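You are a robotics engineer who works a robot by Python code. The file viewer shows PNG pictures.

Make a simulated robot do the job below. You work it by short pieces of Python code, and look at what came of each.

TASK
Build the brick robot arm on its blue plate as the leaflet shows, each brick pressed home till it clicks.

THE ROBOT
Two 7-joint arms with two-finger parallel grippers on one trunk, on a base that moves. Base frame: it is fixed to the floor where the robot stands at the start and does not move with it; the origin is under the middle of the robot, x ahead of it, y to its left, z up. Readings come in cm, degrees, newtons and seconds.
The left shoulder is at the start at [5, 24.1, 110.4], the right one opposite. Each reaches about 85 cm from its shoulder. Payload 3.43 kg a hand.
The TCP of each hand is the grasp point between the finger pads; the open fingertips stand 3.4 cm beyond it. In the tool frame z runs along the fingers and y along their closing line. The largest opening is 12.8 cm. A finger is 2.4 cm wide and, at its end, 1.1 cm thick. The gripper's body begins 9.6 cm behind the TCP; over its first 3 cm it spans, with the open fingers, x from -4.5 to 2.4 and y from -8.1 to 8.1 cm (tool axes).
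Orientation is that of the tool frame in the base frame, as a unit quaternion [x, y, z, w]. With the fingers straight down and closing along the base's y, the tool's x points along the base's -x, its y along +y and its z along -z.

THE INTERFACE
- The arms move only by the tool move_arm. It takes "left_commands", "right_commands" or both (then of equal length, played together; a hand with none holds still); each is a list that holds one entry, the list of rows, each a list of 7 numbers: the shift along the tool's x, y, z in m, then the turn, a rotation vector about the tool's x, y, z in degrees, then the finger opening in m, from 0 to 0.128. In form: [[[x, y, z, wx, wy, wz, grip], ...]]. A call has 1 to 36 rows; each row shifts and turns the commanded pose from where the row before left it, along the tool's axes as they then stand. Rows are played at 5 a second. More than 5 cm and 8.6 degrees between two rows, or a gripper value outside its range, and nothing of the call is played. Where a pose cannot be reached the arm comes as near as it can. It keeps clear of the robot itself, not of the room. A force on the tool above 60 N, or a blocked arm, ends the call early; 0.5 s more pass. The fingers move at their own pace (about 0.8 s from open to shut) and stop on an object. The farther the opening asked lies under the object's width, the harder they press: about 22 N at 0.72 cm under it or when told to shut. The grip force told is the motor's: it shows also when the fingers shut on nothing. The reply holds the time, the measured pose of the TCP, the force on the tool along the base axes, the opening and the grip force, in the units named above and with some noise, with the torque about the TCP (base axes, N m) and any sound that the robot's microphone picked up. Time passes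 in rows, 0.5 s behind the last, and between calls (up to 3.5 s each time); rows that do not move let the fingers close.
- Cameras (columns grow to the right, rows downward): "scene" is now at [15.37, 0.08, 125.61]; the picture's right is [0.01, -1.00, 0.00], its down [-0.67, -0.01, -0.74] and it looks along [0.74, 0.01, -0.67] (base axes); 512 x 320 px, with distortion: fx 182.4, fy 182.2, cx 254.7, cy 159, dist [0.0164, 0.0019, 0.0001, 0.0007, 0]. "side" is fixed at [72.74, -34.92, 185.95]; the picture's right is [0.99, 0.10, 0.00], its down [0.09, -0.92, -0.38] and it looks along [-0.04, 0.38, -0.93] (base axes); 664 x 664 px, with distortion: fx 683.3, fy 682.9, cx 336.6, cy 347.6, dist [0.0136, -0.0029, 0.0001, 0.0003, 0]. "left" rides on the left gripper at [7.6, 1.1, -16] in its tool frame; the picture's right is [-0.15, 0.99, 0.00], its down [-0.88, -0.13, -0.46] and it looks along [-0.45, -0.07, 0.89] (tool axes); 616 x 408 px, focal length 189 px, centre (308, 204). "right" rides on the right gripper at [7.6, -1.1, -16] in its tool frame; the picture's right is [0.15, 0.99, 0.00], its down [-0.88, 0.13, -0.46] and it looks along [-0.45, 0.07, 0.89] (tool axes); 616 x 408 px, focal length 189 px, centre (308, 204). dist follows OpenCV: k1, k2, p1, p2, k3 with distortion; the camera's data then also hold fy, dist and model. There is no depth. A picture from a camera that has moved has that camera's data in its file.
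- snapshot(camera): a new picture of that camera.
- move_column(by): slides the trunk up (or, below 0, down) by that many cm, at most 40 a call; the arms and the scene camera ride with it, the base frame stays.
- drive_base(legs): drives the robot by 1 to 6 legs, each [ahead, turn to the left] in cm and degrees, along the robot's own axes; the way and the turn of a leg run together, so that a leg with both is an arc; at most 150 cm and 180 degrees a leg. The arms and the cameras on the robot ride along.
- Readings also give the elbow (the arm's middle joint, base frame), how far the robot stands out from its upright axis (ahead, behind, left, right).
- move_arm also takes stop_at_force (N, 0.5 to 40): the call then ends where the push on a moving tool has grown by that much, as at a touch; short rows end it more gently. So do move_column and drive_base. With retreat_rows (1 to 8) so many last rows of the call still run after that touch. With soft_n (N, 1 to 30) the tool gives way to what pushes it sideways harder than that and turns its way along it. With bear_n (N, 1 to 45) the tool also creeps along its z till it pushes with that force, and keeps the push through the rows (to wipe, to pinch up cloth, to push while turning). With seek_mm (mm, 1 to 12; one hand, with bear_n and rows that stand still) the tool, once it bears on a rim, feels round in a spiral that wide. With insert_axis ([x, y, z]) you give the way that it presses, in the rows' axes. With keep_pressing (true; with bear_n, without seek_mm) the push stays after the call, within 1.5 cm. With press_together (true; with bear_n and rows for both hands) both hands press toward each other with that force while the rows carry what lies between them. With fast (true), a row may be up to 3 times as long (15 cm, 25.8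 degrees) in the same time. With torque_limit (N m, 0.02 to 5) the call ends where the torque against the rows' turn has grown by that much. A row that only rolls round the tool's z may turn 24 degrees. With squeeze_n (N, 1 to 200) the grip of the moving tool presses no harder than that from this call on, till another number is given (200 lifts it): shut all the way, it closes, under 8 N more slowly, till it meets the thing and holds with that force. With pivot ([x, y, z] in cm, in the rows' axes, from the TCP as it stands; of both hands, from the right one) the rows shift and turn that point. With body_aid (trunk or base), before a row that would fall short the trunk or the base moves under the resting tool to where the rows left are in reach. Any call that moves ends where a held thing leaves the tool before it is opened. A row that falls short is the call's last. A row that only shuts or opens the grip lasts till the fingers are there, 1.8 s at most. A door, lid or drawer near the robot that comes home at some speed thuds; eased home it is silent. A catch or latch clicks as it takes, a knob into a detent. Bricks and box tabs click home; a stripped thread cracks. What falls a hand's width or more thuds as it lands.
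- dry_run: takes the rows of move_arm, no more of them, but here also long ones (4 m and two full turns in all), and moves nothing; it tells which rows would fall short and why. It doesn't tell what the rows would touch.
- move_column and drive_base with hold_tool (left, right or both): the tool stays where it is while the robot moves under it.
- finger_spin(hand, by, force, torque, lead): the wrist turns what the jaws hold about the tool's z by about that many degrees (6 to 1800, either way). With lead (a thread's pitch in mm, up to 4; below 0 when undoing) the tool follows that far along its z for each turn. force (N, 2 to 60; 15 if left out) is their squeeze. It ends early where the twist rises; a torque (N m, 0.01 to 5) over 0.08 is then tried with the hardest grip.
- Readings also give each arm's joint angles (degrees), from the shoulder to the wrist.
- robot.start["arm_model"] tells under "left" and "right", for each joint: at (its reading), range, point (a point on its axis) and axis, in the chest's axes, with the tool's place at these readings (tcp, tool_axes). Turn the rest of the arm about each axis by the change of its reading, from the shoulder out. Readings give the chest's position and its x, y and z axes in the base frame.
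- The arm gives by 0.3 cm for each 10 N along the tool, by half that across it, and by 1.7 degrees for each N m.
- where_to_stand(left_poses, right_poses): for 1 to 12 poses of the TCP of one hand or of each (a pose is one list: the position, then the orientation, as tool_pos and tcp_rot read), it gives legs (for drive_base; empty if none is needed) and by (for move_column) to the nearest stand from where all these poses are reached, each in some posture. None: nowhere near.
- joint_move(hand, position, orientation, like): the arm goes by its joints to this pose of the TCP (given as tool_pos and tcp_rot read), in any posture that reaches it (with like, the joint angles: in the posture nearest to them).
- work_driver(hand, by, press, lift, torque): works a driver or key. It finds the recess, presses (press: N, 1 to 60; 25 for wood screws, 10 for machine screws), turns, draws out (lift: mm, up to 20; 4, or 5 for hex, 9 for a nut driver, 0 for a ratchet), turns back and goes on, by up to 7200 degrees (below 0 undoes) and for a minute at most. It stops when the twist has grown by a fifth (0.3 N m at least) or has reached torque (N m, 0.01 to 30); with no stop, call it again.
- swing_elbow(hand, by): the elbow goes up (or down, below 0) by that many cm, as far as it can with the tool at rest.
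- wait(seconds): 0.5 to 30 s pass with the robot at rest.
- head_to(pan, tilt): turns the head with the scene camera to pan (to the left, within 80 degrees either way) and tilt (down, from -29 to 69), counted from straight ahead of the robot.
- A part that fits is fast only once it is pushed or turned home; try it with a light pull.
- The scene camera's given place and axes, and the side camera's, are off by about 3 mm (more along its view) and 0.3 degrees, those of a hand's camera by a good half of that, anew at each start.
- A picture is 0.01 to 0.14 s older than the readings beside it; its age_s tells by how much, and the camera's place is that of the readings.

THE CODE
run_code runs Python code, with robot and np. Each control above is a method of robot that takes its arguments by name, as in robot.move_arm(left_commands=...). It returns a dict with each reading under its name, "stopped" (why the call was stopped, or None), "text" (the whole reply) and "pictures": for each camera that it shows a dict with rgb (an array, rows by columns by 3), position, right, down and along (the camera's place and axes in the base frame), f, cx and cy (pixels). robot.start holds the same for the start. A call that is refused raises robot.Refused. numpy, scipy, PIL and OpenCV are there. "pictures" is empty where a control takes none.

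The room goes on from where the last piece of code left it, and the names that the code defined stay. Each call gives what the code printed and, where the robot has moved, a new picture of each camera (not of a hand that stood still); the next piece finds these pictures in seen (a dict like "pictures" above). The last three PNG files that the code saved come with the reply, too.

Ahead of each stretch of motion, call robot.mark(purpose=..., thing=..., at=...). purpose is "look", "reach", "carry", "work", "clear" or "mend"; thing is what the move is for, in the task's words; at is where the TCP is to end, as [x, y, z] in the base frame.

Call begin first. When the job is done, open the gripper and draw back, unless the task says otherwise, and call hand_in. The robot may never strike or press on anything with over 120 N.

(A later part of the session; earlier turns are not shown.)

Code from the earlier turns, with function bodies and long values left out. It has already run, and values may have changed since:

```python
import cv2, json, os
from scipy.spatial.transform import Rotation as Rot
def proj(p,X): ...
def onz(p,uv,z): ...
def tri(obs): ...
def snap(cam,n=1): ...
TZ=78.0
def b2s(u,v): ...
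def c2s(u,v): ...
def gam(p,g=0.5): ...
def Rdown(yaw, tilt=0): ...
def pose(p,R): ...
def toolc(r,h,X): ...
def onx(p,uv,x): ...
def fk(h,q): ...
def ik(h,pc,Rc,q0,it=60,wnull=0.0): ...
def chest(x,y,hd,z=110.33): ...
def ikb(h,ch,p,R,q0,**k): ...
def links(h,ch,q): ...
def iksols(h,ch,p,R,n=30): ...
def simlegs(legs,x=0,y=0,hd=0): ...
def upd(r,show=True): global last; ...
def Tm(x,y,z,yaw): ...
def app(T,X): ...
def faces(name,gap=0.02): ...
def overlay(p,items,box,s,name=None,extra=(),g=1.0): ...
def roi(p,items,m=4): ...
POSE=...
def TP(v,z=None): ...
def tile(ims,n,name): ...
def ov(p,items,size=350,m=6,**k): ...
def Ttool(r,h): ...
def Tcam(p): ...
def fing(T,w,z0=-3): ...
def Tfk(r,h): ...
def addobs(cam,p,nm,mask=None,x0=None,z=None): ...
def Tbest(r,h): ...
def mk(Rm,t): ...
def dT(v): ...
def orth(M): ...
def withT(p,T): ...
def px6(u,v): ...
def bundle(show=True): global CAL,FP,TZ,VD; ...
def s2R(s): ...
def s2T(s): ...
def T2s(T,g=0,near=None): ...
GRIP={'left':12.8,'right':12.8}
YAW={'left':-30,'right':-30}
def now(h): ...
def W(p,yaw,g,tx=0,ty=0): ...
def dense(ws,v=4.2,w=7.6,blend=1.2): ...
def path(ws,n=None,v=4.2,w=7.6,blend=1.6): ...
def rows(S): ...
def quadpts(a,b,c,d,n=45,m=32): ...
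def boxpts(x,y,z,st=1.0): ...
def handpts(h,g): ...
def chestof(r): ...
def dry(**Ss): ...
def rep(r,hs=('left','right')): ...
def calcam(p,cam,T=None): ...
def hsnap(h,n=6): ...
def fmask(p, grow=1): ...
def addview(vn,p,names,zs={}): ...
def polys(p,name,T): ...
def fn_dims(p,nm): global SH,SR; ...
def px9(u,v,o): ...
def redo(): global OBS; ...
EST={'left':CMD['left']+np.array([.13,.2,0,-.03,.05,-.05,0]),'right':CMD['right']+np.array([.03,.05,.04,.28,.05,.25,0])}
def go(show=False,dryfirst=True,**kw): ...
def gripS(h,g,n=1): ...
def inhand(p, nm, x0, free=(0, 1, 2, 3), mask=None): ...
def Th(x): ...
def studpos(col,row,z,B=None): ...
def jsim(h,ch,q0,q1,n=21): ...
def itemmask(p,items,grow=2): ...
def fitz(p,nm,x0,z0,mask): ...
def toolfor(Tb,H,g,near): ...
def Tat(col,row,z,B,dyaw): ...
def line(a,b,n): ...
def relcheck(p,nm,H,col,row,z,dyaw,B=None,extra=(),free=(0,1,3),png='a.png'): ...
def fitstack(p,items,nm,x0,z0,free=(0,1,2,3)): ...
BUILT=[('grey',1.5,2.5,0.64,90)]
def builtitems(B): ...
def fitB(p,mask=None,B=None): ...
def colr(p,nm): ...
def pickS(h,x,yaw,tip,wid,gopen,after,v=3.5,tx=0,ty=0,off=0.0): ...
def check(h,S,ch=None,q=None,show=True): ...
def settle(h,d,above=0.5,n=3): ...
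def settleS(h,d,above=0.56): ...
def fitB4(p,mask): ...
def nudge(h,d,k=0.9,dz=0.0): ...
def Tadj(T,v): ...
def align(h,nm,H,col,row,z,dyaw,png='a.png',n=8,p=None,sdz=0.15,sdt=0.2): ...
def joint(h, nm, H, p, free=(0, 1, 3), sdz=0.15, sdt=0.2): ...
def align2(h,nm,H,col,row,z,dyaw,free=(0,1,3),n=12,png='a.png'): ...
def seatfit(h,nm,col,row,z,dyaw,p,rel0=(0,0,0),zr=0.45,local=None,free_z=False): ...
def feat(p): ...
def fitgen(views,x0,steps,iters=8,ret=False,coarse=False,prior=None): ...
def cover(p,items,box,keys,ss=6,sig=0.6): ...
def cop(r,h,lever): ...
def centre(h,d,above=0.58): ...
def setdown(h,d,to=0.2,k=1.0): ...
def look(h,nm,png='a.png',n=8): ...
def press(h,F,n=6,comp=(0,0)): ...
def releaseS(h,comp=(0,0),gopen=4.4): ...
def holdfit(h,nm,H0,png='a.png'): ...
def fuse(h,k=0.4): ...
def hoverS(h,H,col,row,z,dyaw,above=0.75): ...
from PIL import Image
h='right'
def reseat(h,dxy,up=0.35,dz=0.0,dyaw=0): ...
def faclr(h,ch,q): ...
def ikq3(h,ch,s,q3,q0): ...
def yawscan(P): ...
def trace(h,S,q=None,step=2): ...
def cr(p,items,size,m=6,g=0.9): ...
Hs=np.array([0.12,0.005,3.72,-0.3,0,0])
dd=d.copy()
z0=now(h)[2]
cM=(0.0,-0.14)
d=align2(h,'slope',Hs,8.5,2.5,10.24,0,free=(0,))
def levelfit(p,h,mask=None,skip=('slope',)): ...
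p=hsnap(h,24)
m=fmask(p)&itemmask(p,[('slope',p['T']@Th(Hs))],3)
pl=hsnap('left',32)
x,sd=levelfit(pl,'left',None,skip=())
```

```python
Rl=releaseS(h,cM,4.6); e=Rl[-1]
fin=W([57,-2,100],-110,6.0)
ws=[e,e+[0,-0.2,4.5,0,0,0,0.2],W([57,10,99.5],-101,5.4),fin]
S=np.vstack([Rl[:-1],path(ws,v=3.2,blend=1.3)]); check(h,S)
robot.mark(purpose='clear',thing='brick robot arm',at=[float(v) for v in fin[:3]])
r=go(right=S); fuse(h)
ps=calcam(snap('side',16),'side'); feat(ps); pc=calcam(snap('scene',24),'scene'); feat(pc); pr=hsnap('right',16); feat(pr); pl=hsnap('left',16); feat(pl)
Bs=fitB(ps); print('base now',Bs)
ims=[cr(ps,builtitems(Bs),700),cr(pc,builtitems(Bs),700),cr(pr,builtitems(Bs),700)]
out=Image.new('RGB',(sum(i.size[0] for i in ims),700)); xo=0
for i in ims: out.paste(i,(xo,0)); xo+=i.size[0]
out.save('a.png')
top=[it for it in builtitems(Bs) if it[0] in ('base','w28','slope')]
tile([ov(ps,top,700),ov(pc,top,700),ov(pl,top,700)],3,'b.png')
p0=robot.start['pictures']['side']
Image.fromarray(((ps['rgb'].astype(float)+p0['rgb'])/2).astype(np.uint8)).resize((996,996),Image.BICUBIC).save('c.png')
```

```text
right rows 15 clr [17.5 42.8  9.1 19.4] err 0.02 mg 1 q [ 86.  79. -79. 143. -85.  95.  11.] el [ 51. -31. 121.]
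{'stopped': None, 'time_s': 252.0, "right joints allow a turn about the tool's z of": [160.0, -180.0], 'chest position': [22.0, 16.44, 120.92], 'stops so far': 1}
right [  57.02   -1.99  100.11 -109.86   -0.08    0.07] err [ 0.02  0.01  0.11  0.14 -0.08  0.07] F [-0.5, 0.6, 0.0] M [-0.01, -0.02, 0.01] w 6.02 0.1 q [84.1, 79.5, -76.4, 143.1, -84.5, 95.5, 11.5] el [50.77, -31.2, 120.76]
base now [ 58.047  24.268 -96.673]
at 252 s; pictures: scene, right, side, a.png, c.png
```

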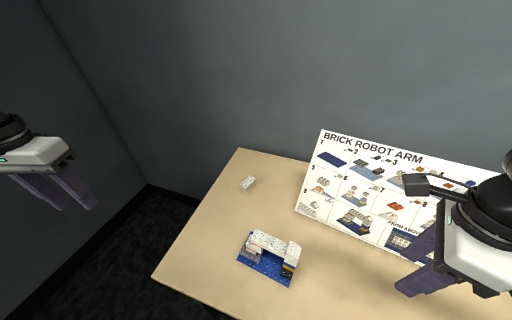

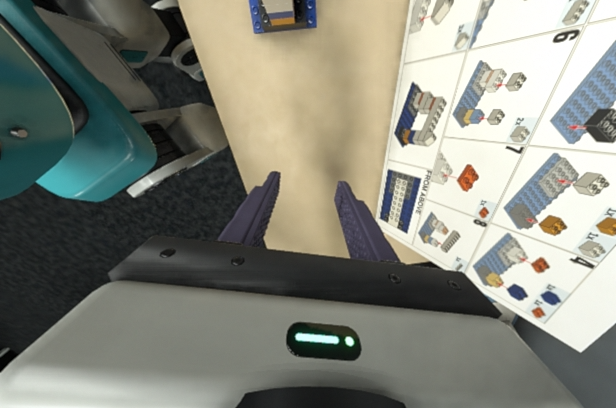

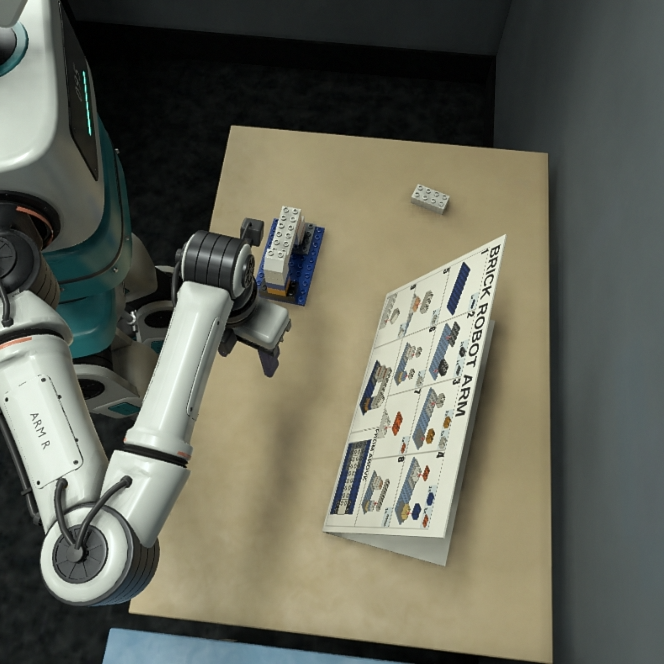

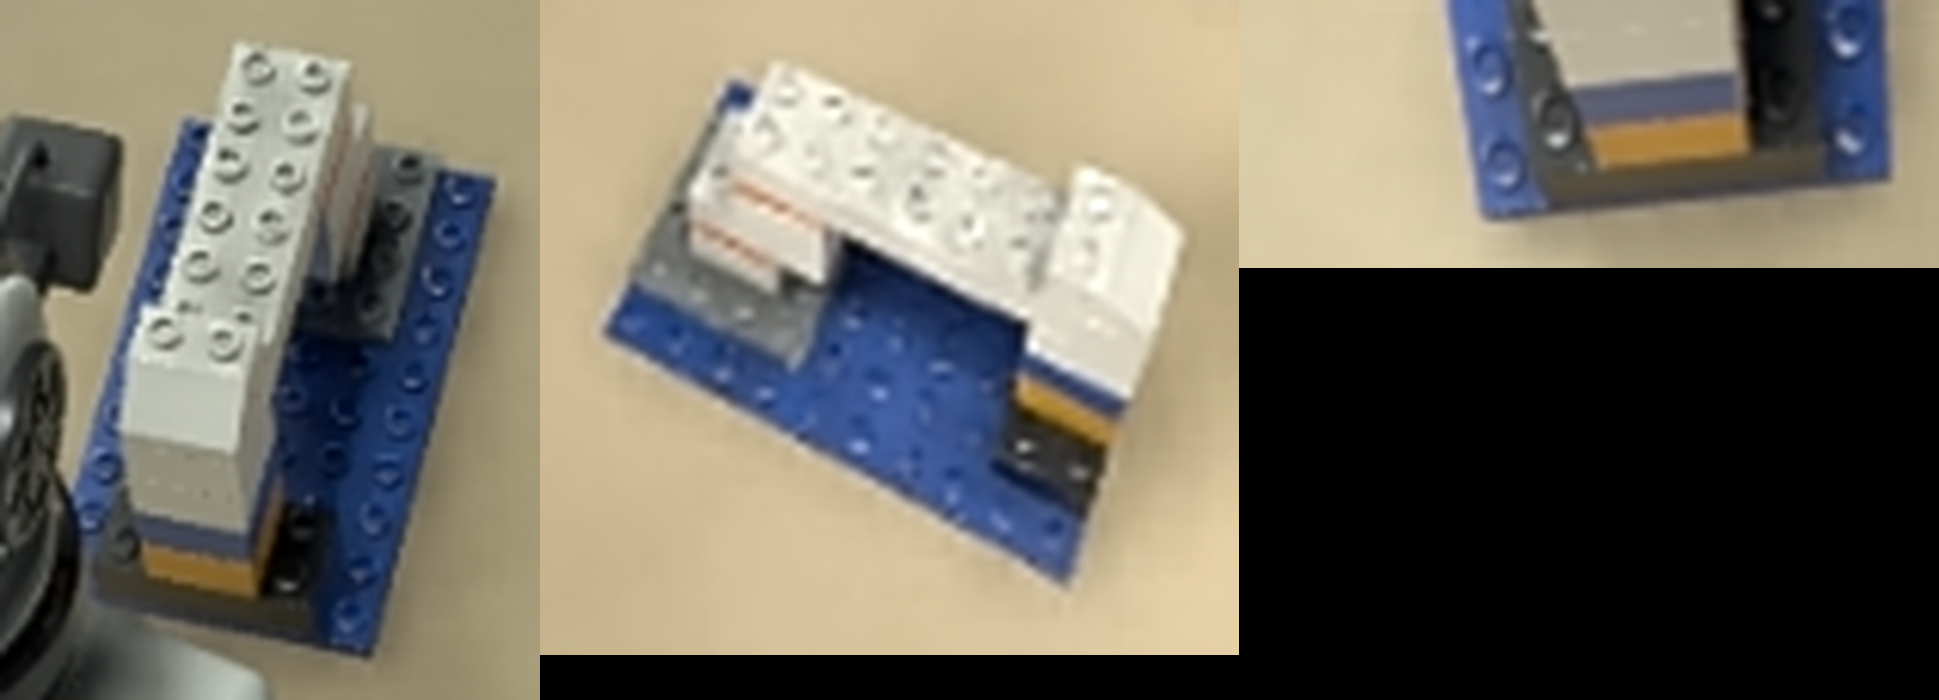

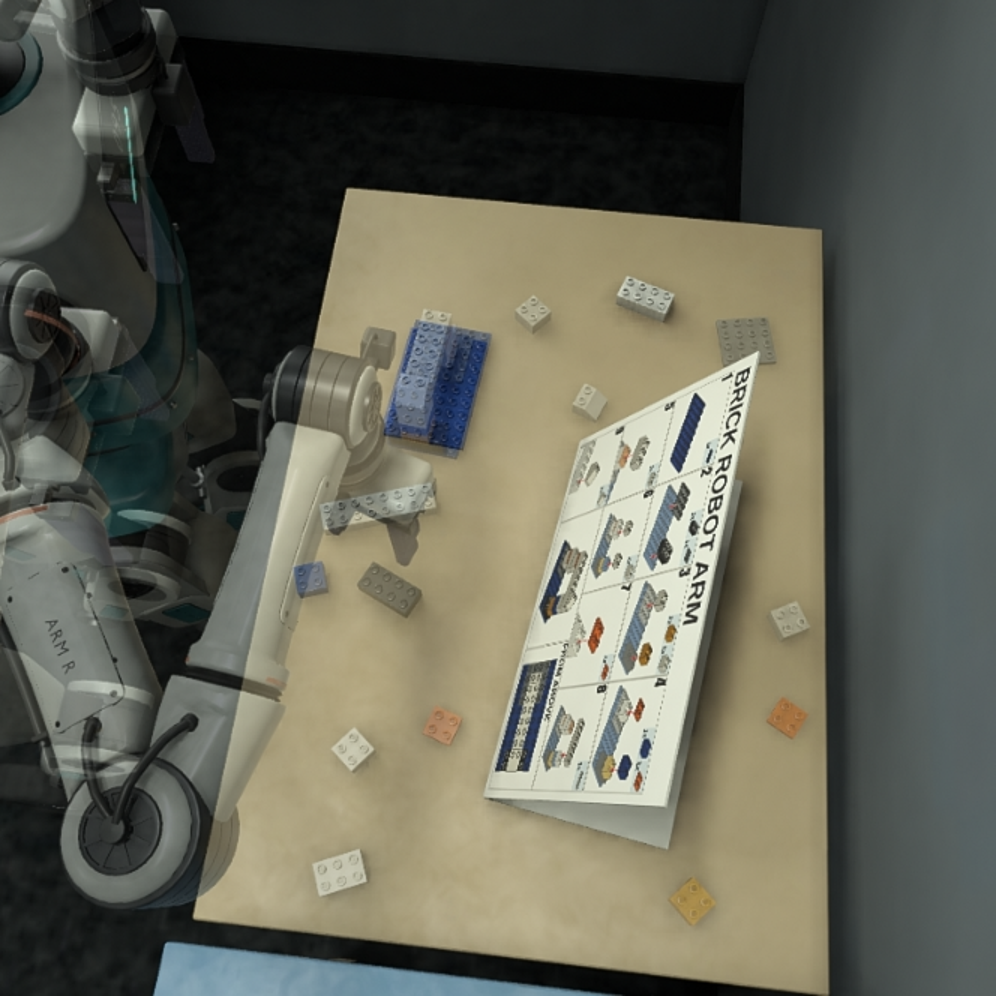

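```python
Q=np.array([[90.8,16.5,104.7],[83.9,-24.7,104.7],[69.1,-22.1,TZ],[75.9,19.5,TZ]])
for nm,p in (('a.png',pr),('b.png',ps)):
    u,v=np.meshgrid(np.linspace(0,1,1500),np.linspace(0,1,1100))
    X=Q[0]+u[...,None]*(Q[1]-Q[0])+v[...,None]*(Q[3]-Q[0])
    uv=proj(p,X.reshape(-1,3)).reshape(1100,1500,2).astype(np.float32)
    Image.fromarray(cv2.remap(p['rgb'],uv[...,0],uv[...,1],cv2.INTER_LANCZOS4)).save(nm)
cr(pl,builtitems(Bs),1200,g=1.0).save('c.png')
print(last['text'])
```

```text
time_s: 252.0
left_tool_pos: [46.79, 67.02, 103.18]
left_tcp_rot: [-0.158, 0.987, 0.0, 0.001]
left_wrist_force: [0.0, 1.0, 1.0]
left_moment: [-0.02, 0.01, 0.0]
left_width: 5.18
left_gripper_force: 0.0
left_joint angles: [79.9, 78.1, -67.6, 109.9, 92.3, -102.4, 31.9]
left_elbow: [18.0, 71.86, 120.59]
right_tool_pos: [57.03, -1.96, 100.16]
right_tcp_rot: [0.819, 0.574, 0.001, 0.0]
right_wrist_force: [-0.5, 0.6, 0.0]
right_moment: [-0.01, -0.02, 0.01]
right_width: 6.02
right_gripper_force: 0.1
right_joint angles: [84.1, 79.5, -76.4, 143.1, -84.5, 95.5, 11.5]
right_elbow: [50.77, -31.2, 120.76]
right joints allow a turn about the tool's z of: [160.0, -180.0]
trunk travel left (down, up): [-38.1, 2.0]
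robot x, y, heading: [22.19, 16.4, 17.8]
stands out: [43.9, 28.0, 60.4, 60.3]
chest position: [22.0, 16.44, 120.92]
chest axes: [[0.951, 0.3091, -0.0001], [-0.3091, 0.951, 0.0], [0.0, 0.0001, 1.0]]
head pan, tilt: [0.6, 41.8]
stops so far: 1
at 252 s; pictures: a.png, b.png, c.png
```

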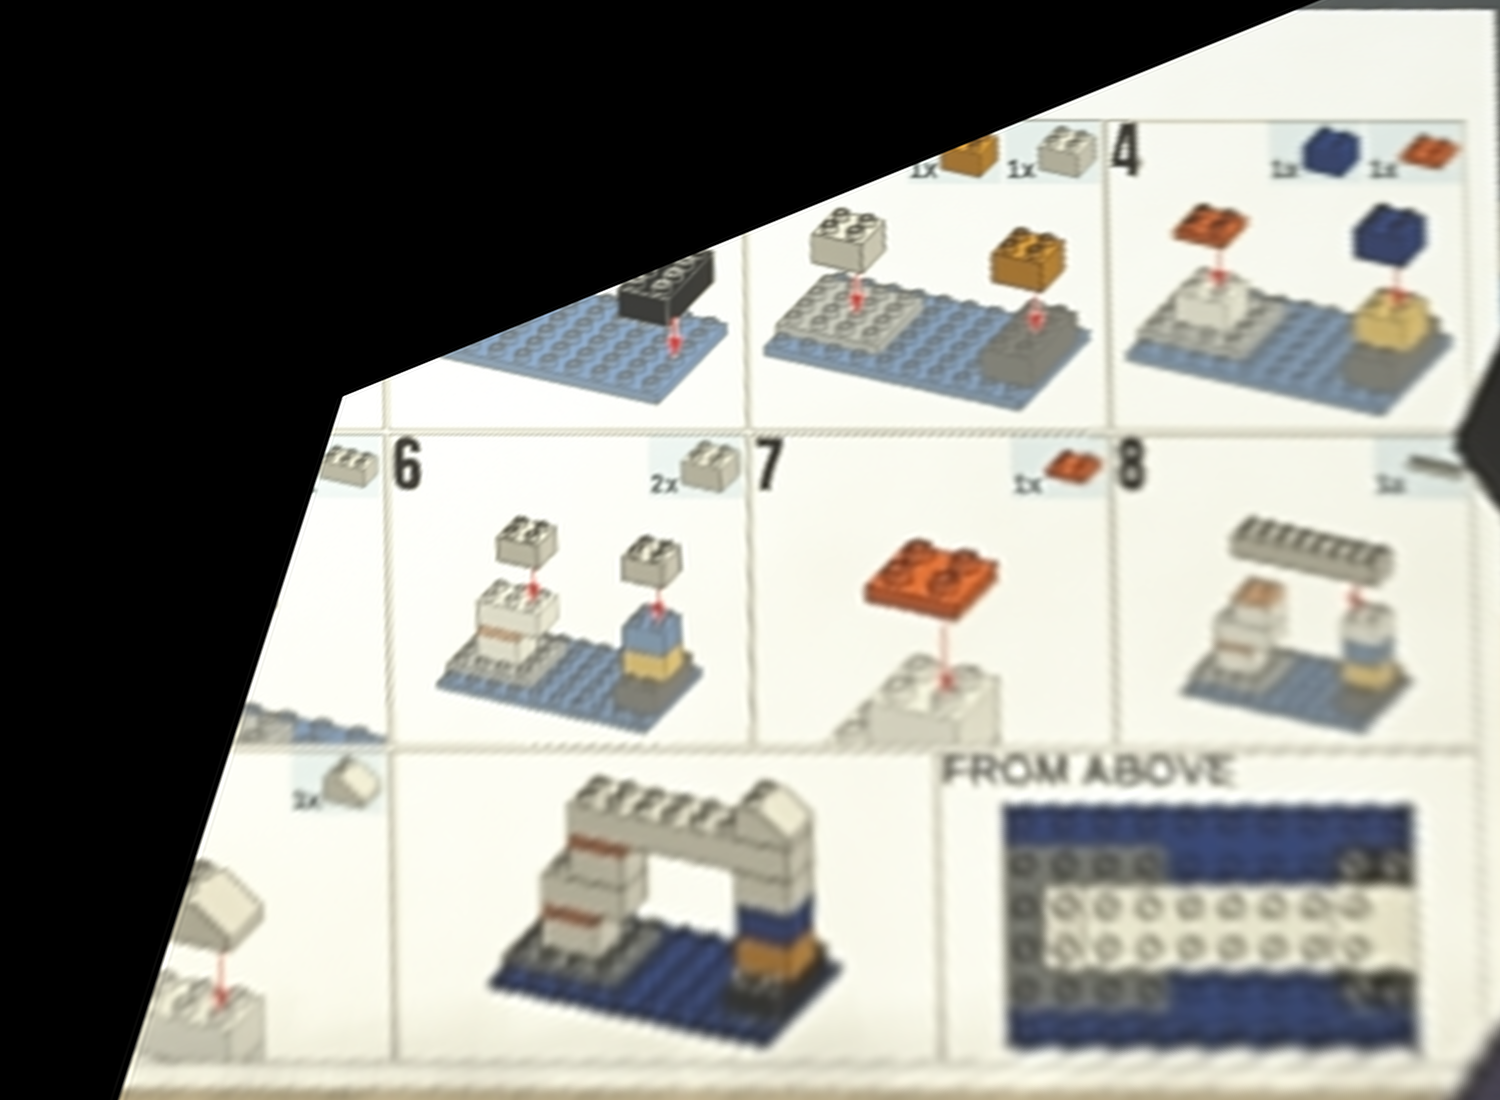

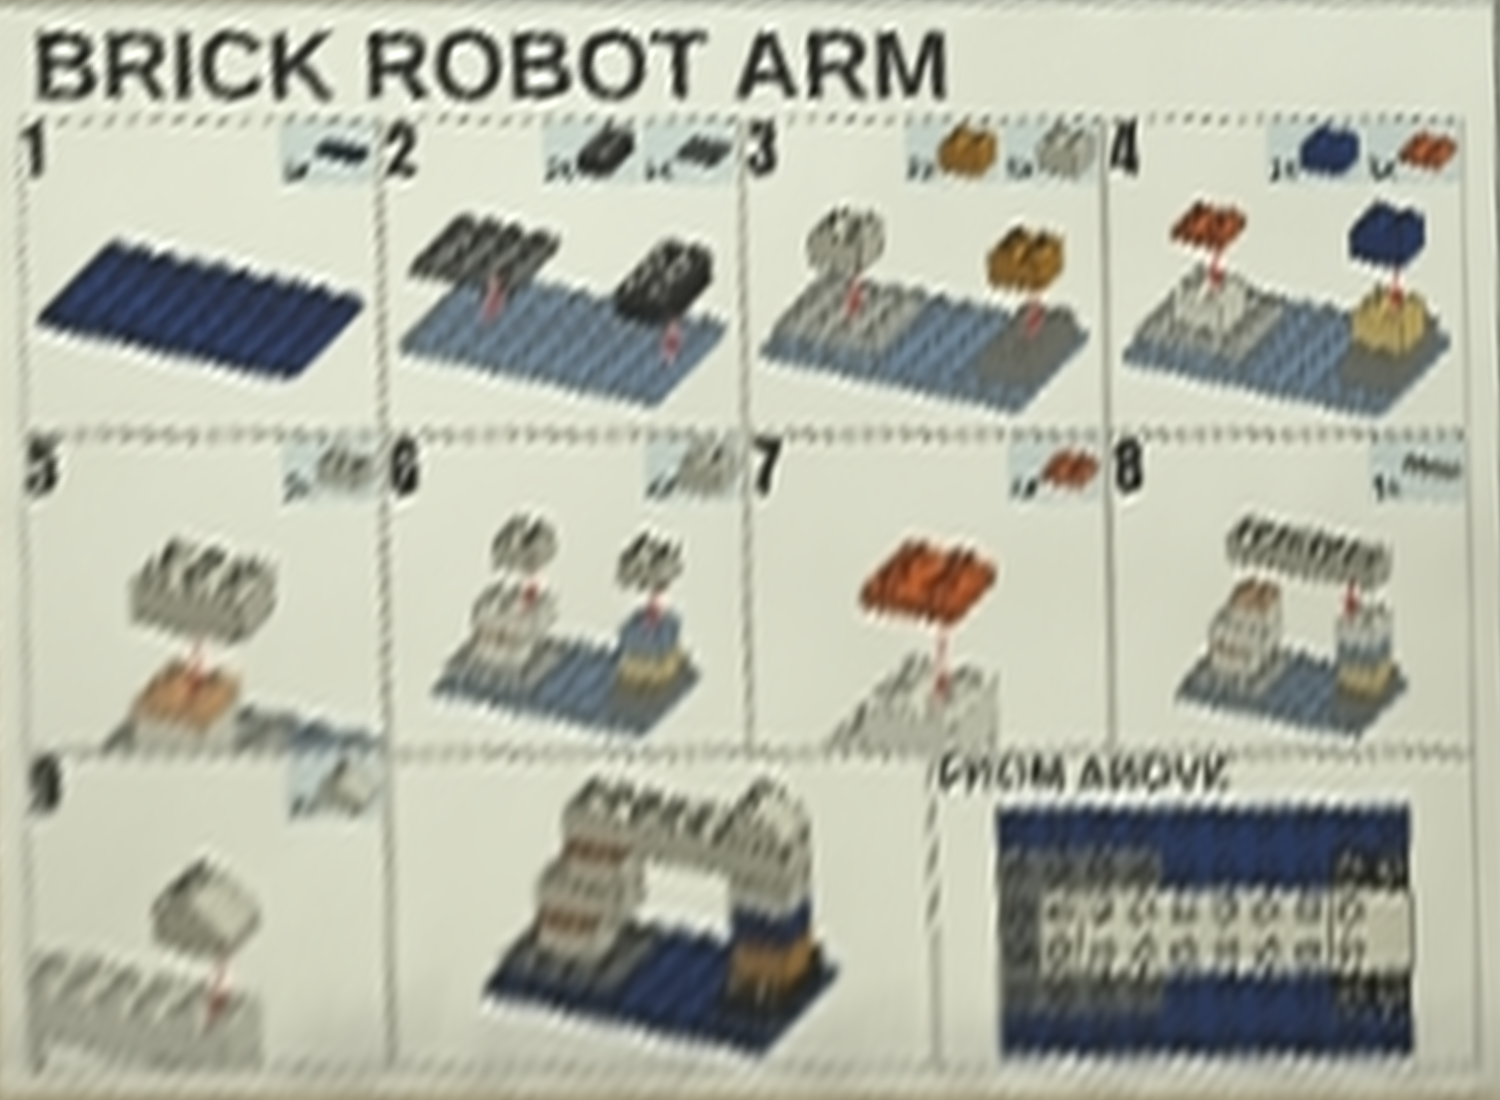

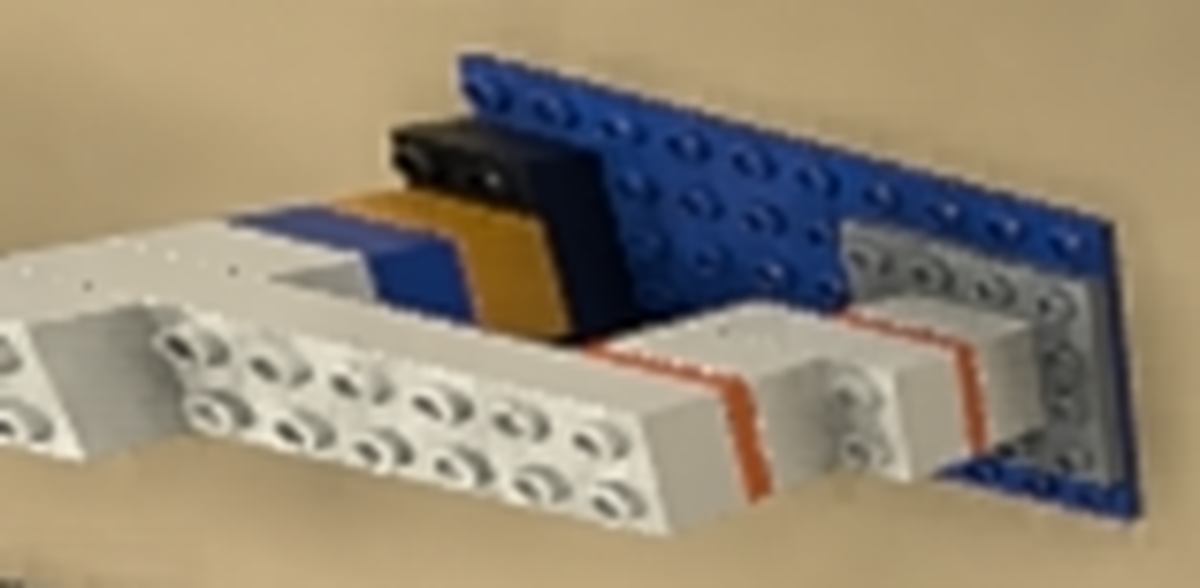

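Request:
hand_in()

```text
Handed in.
```

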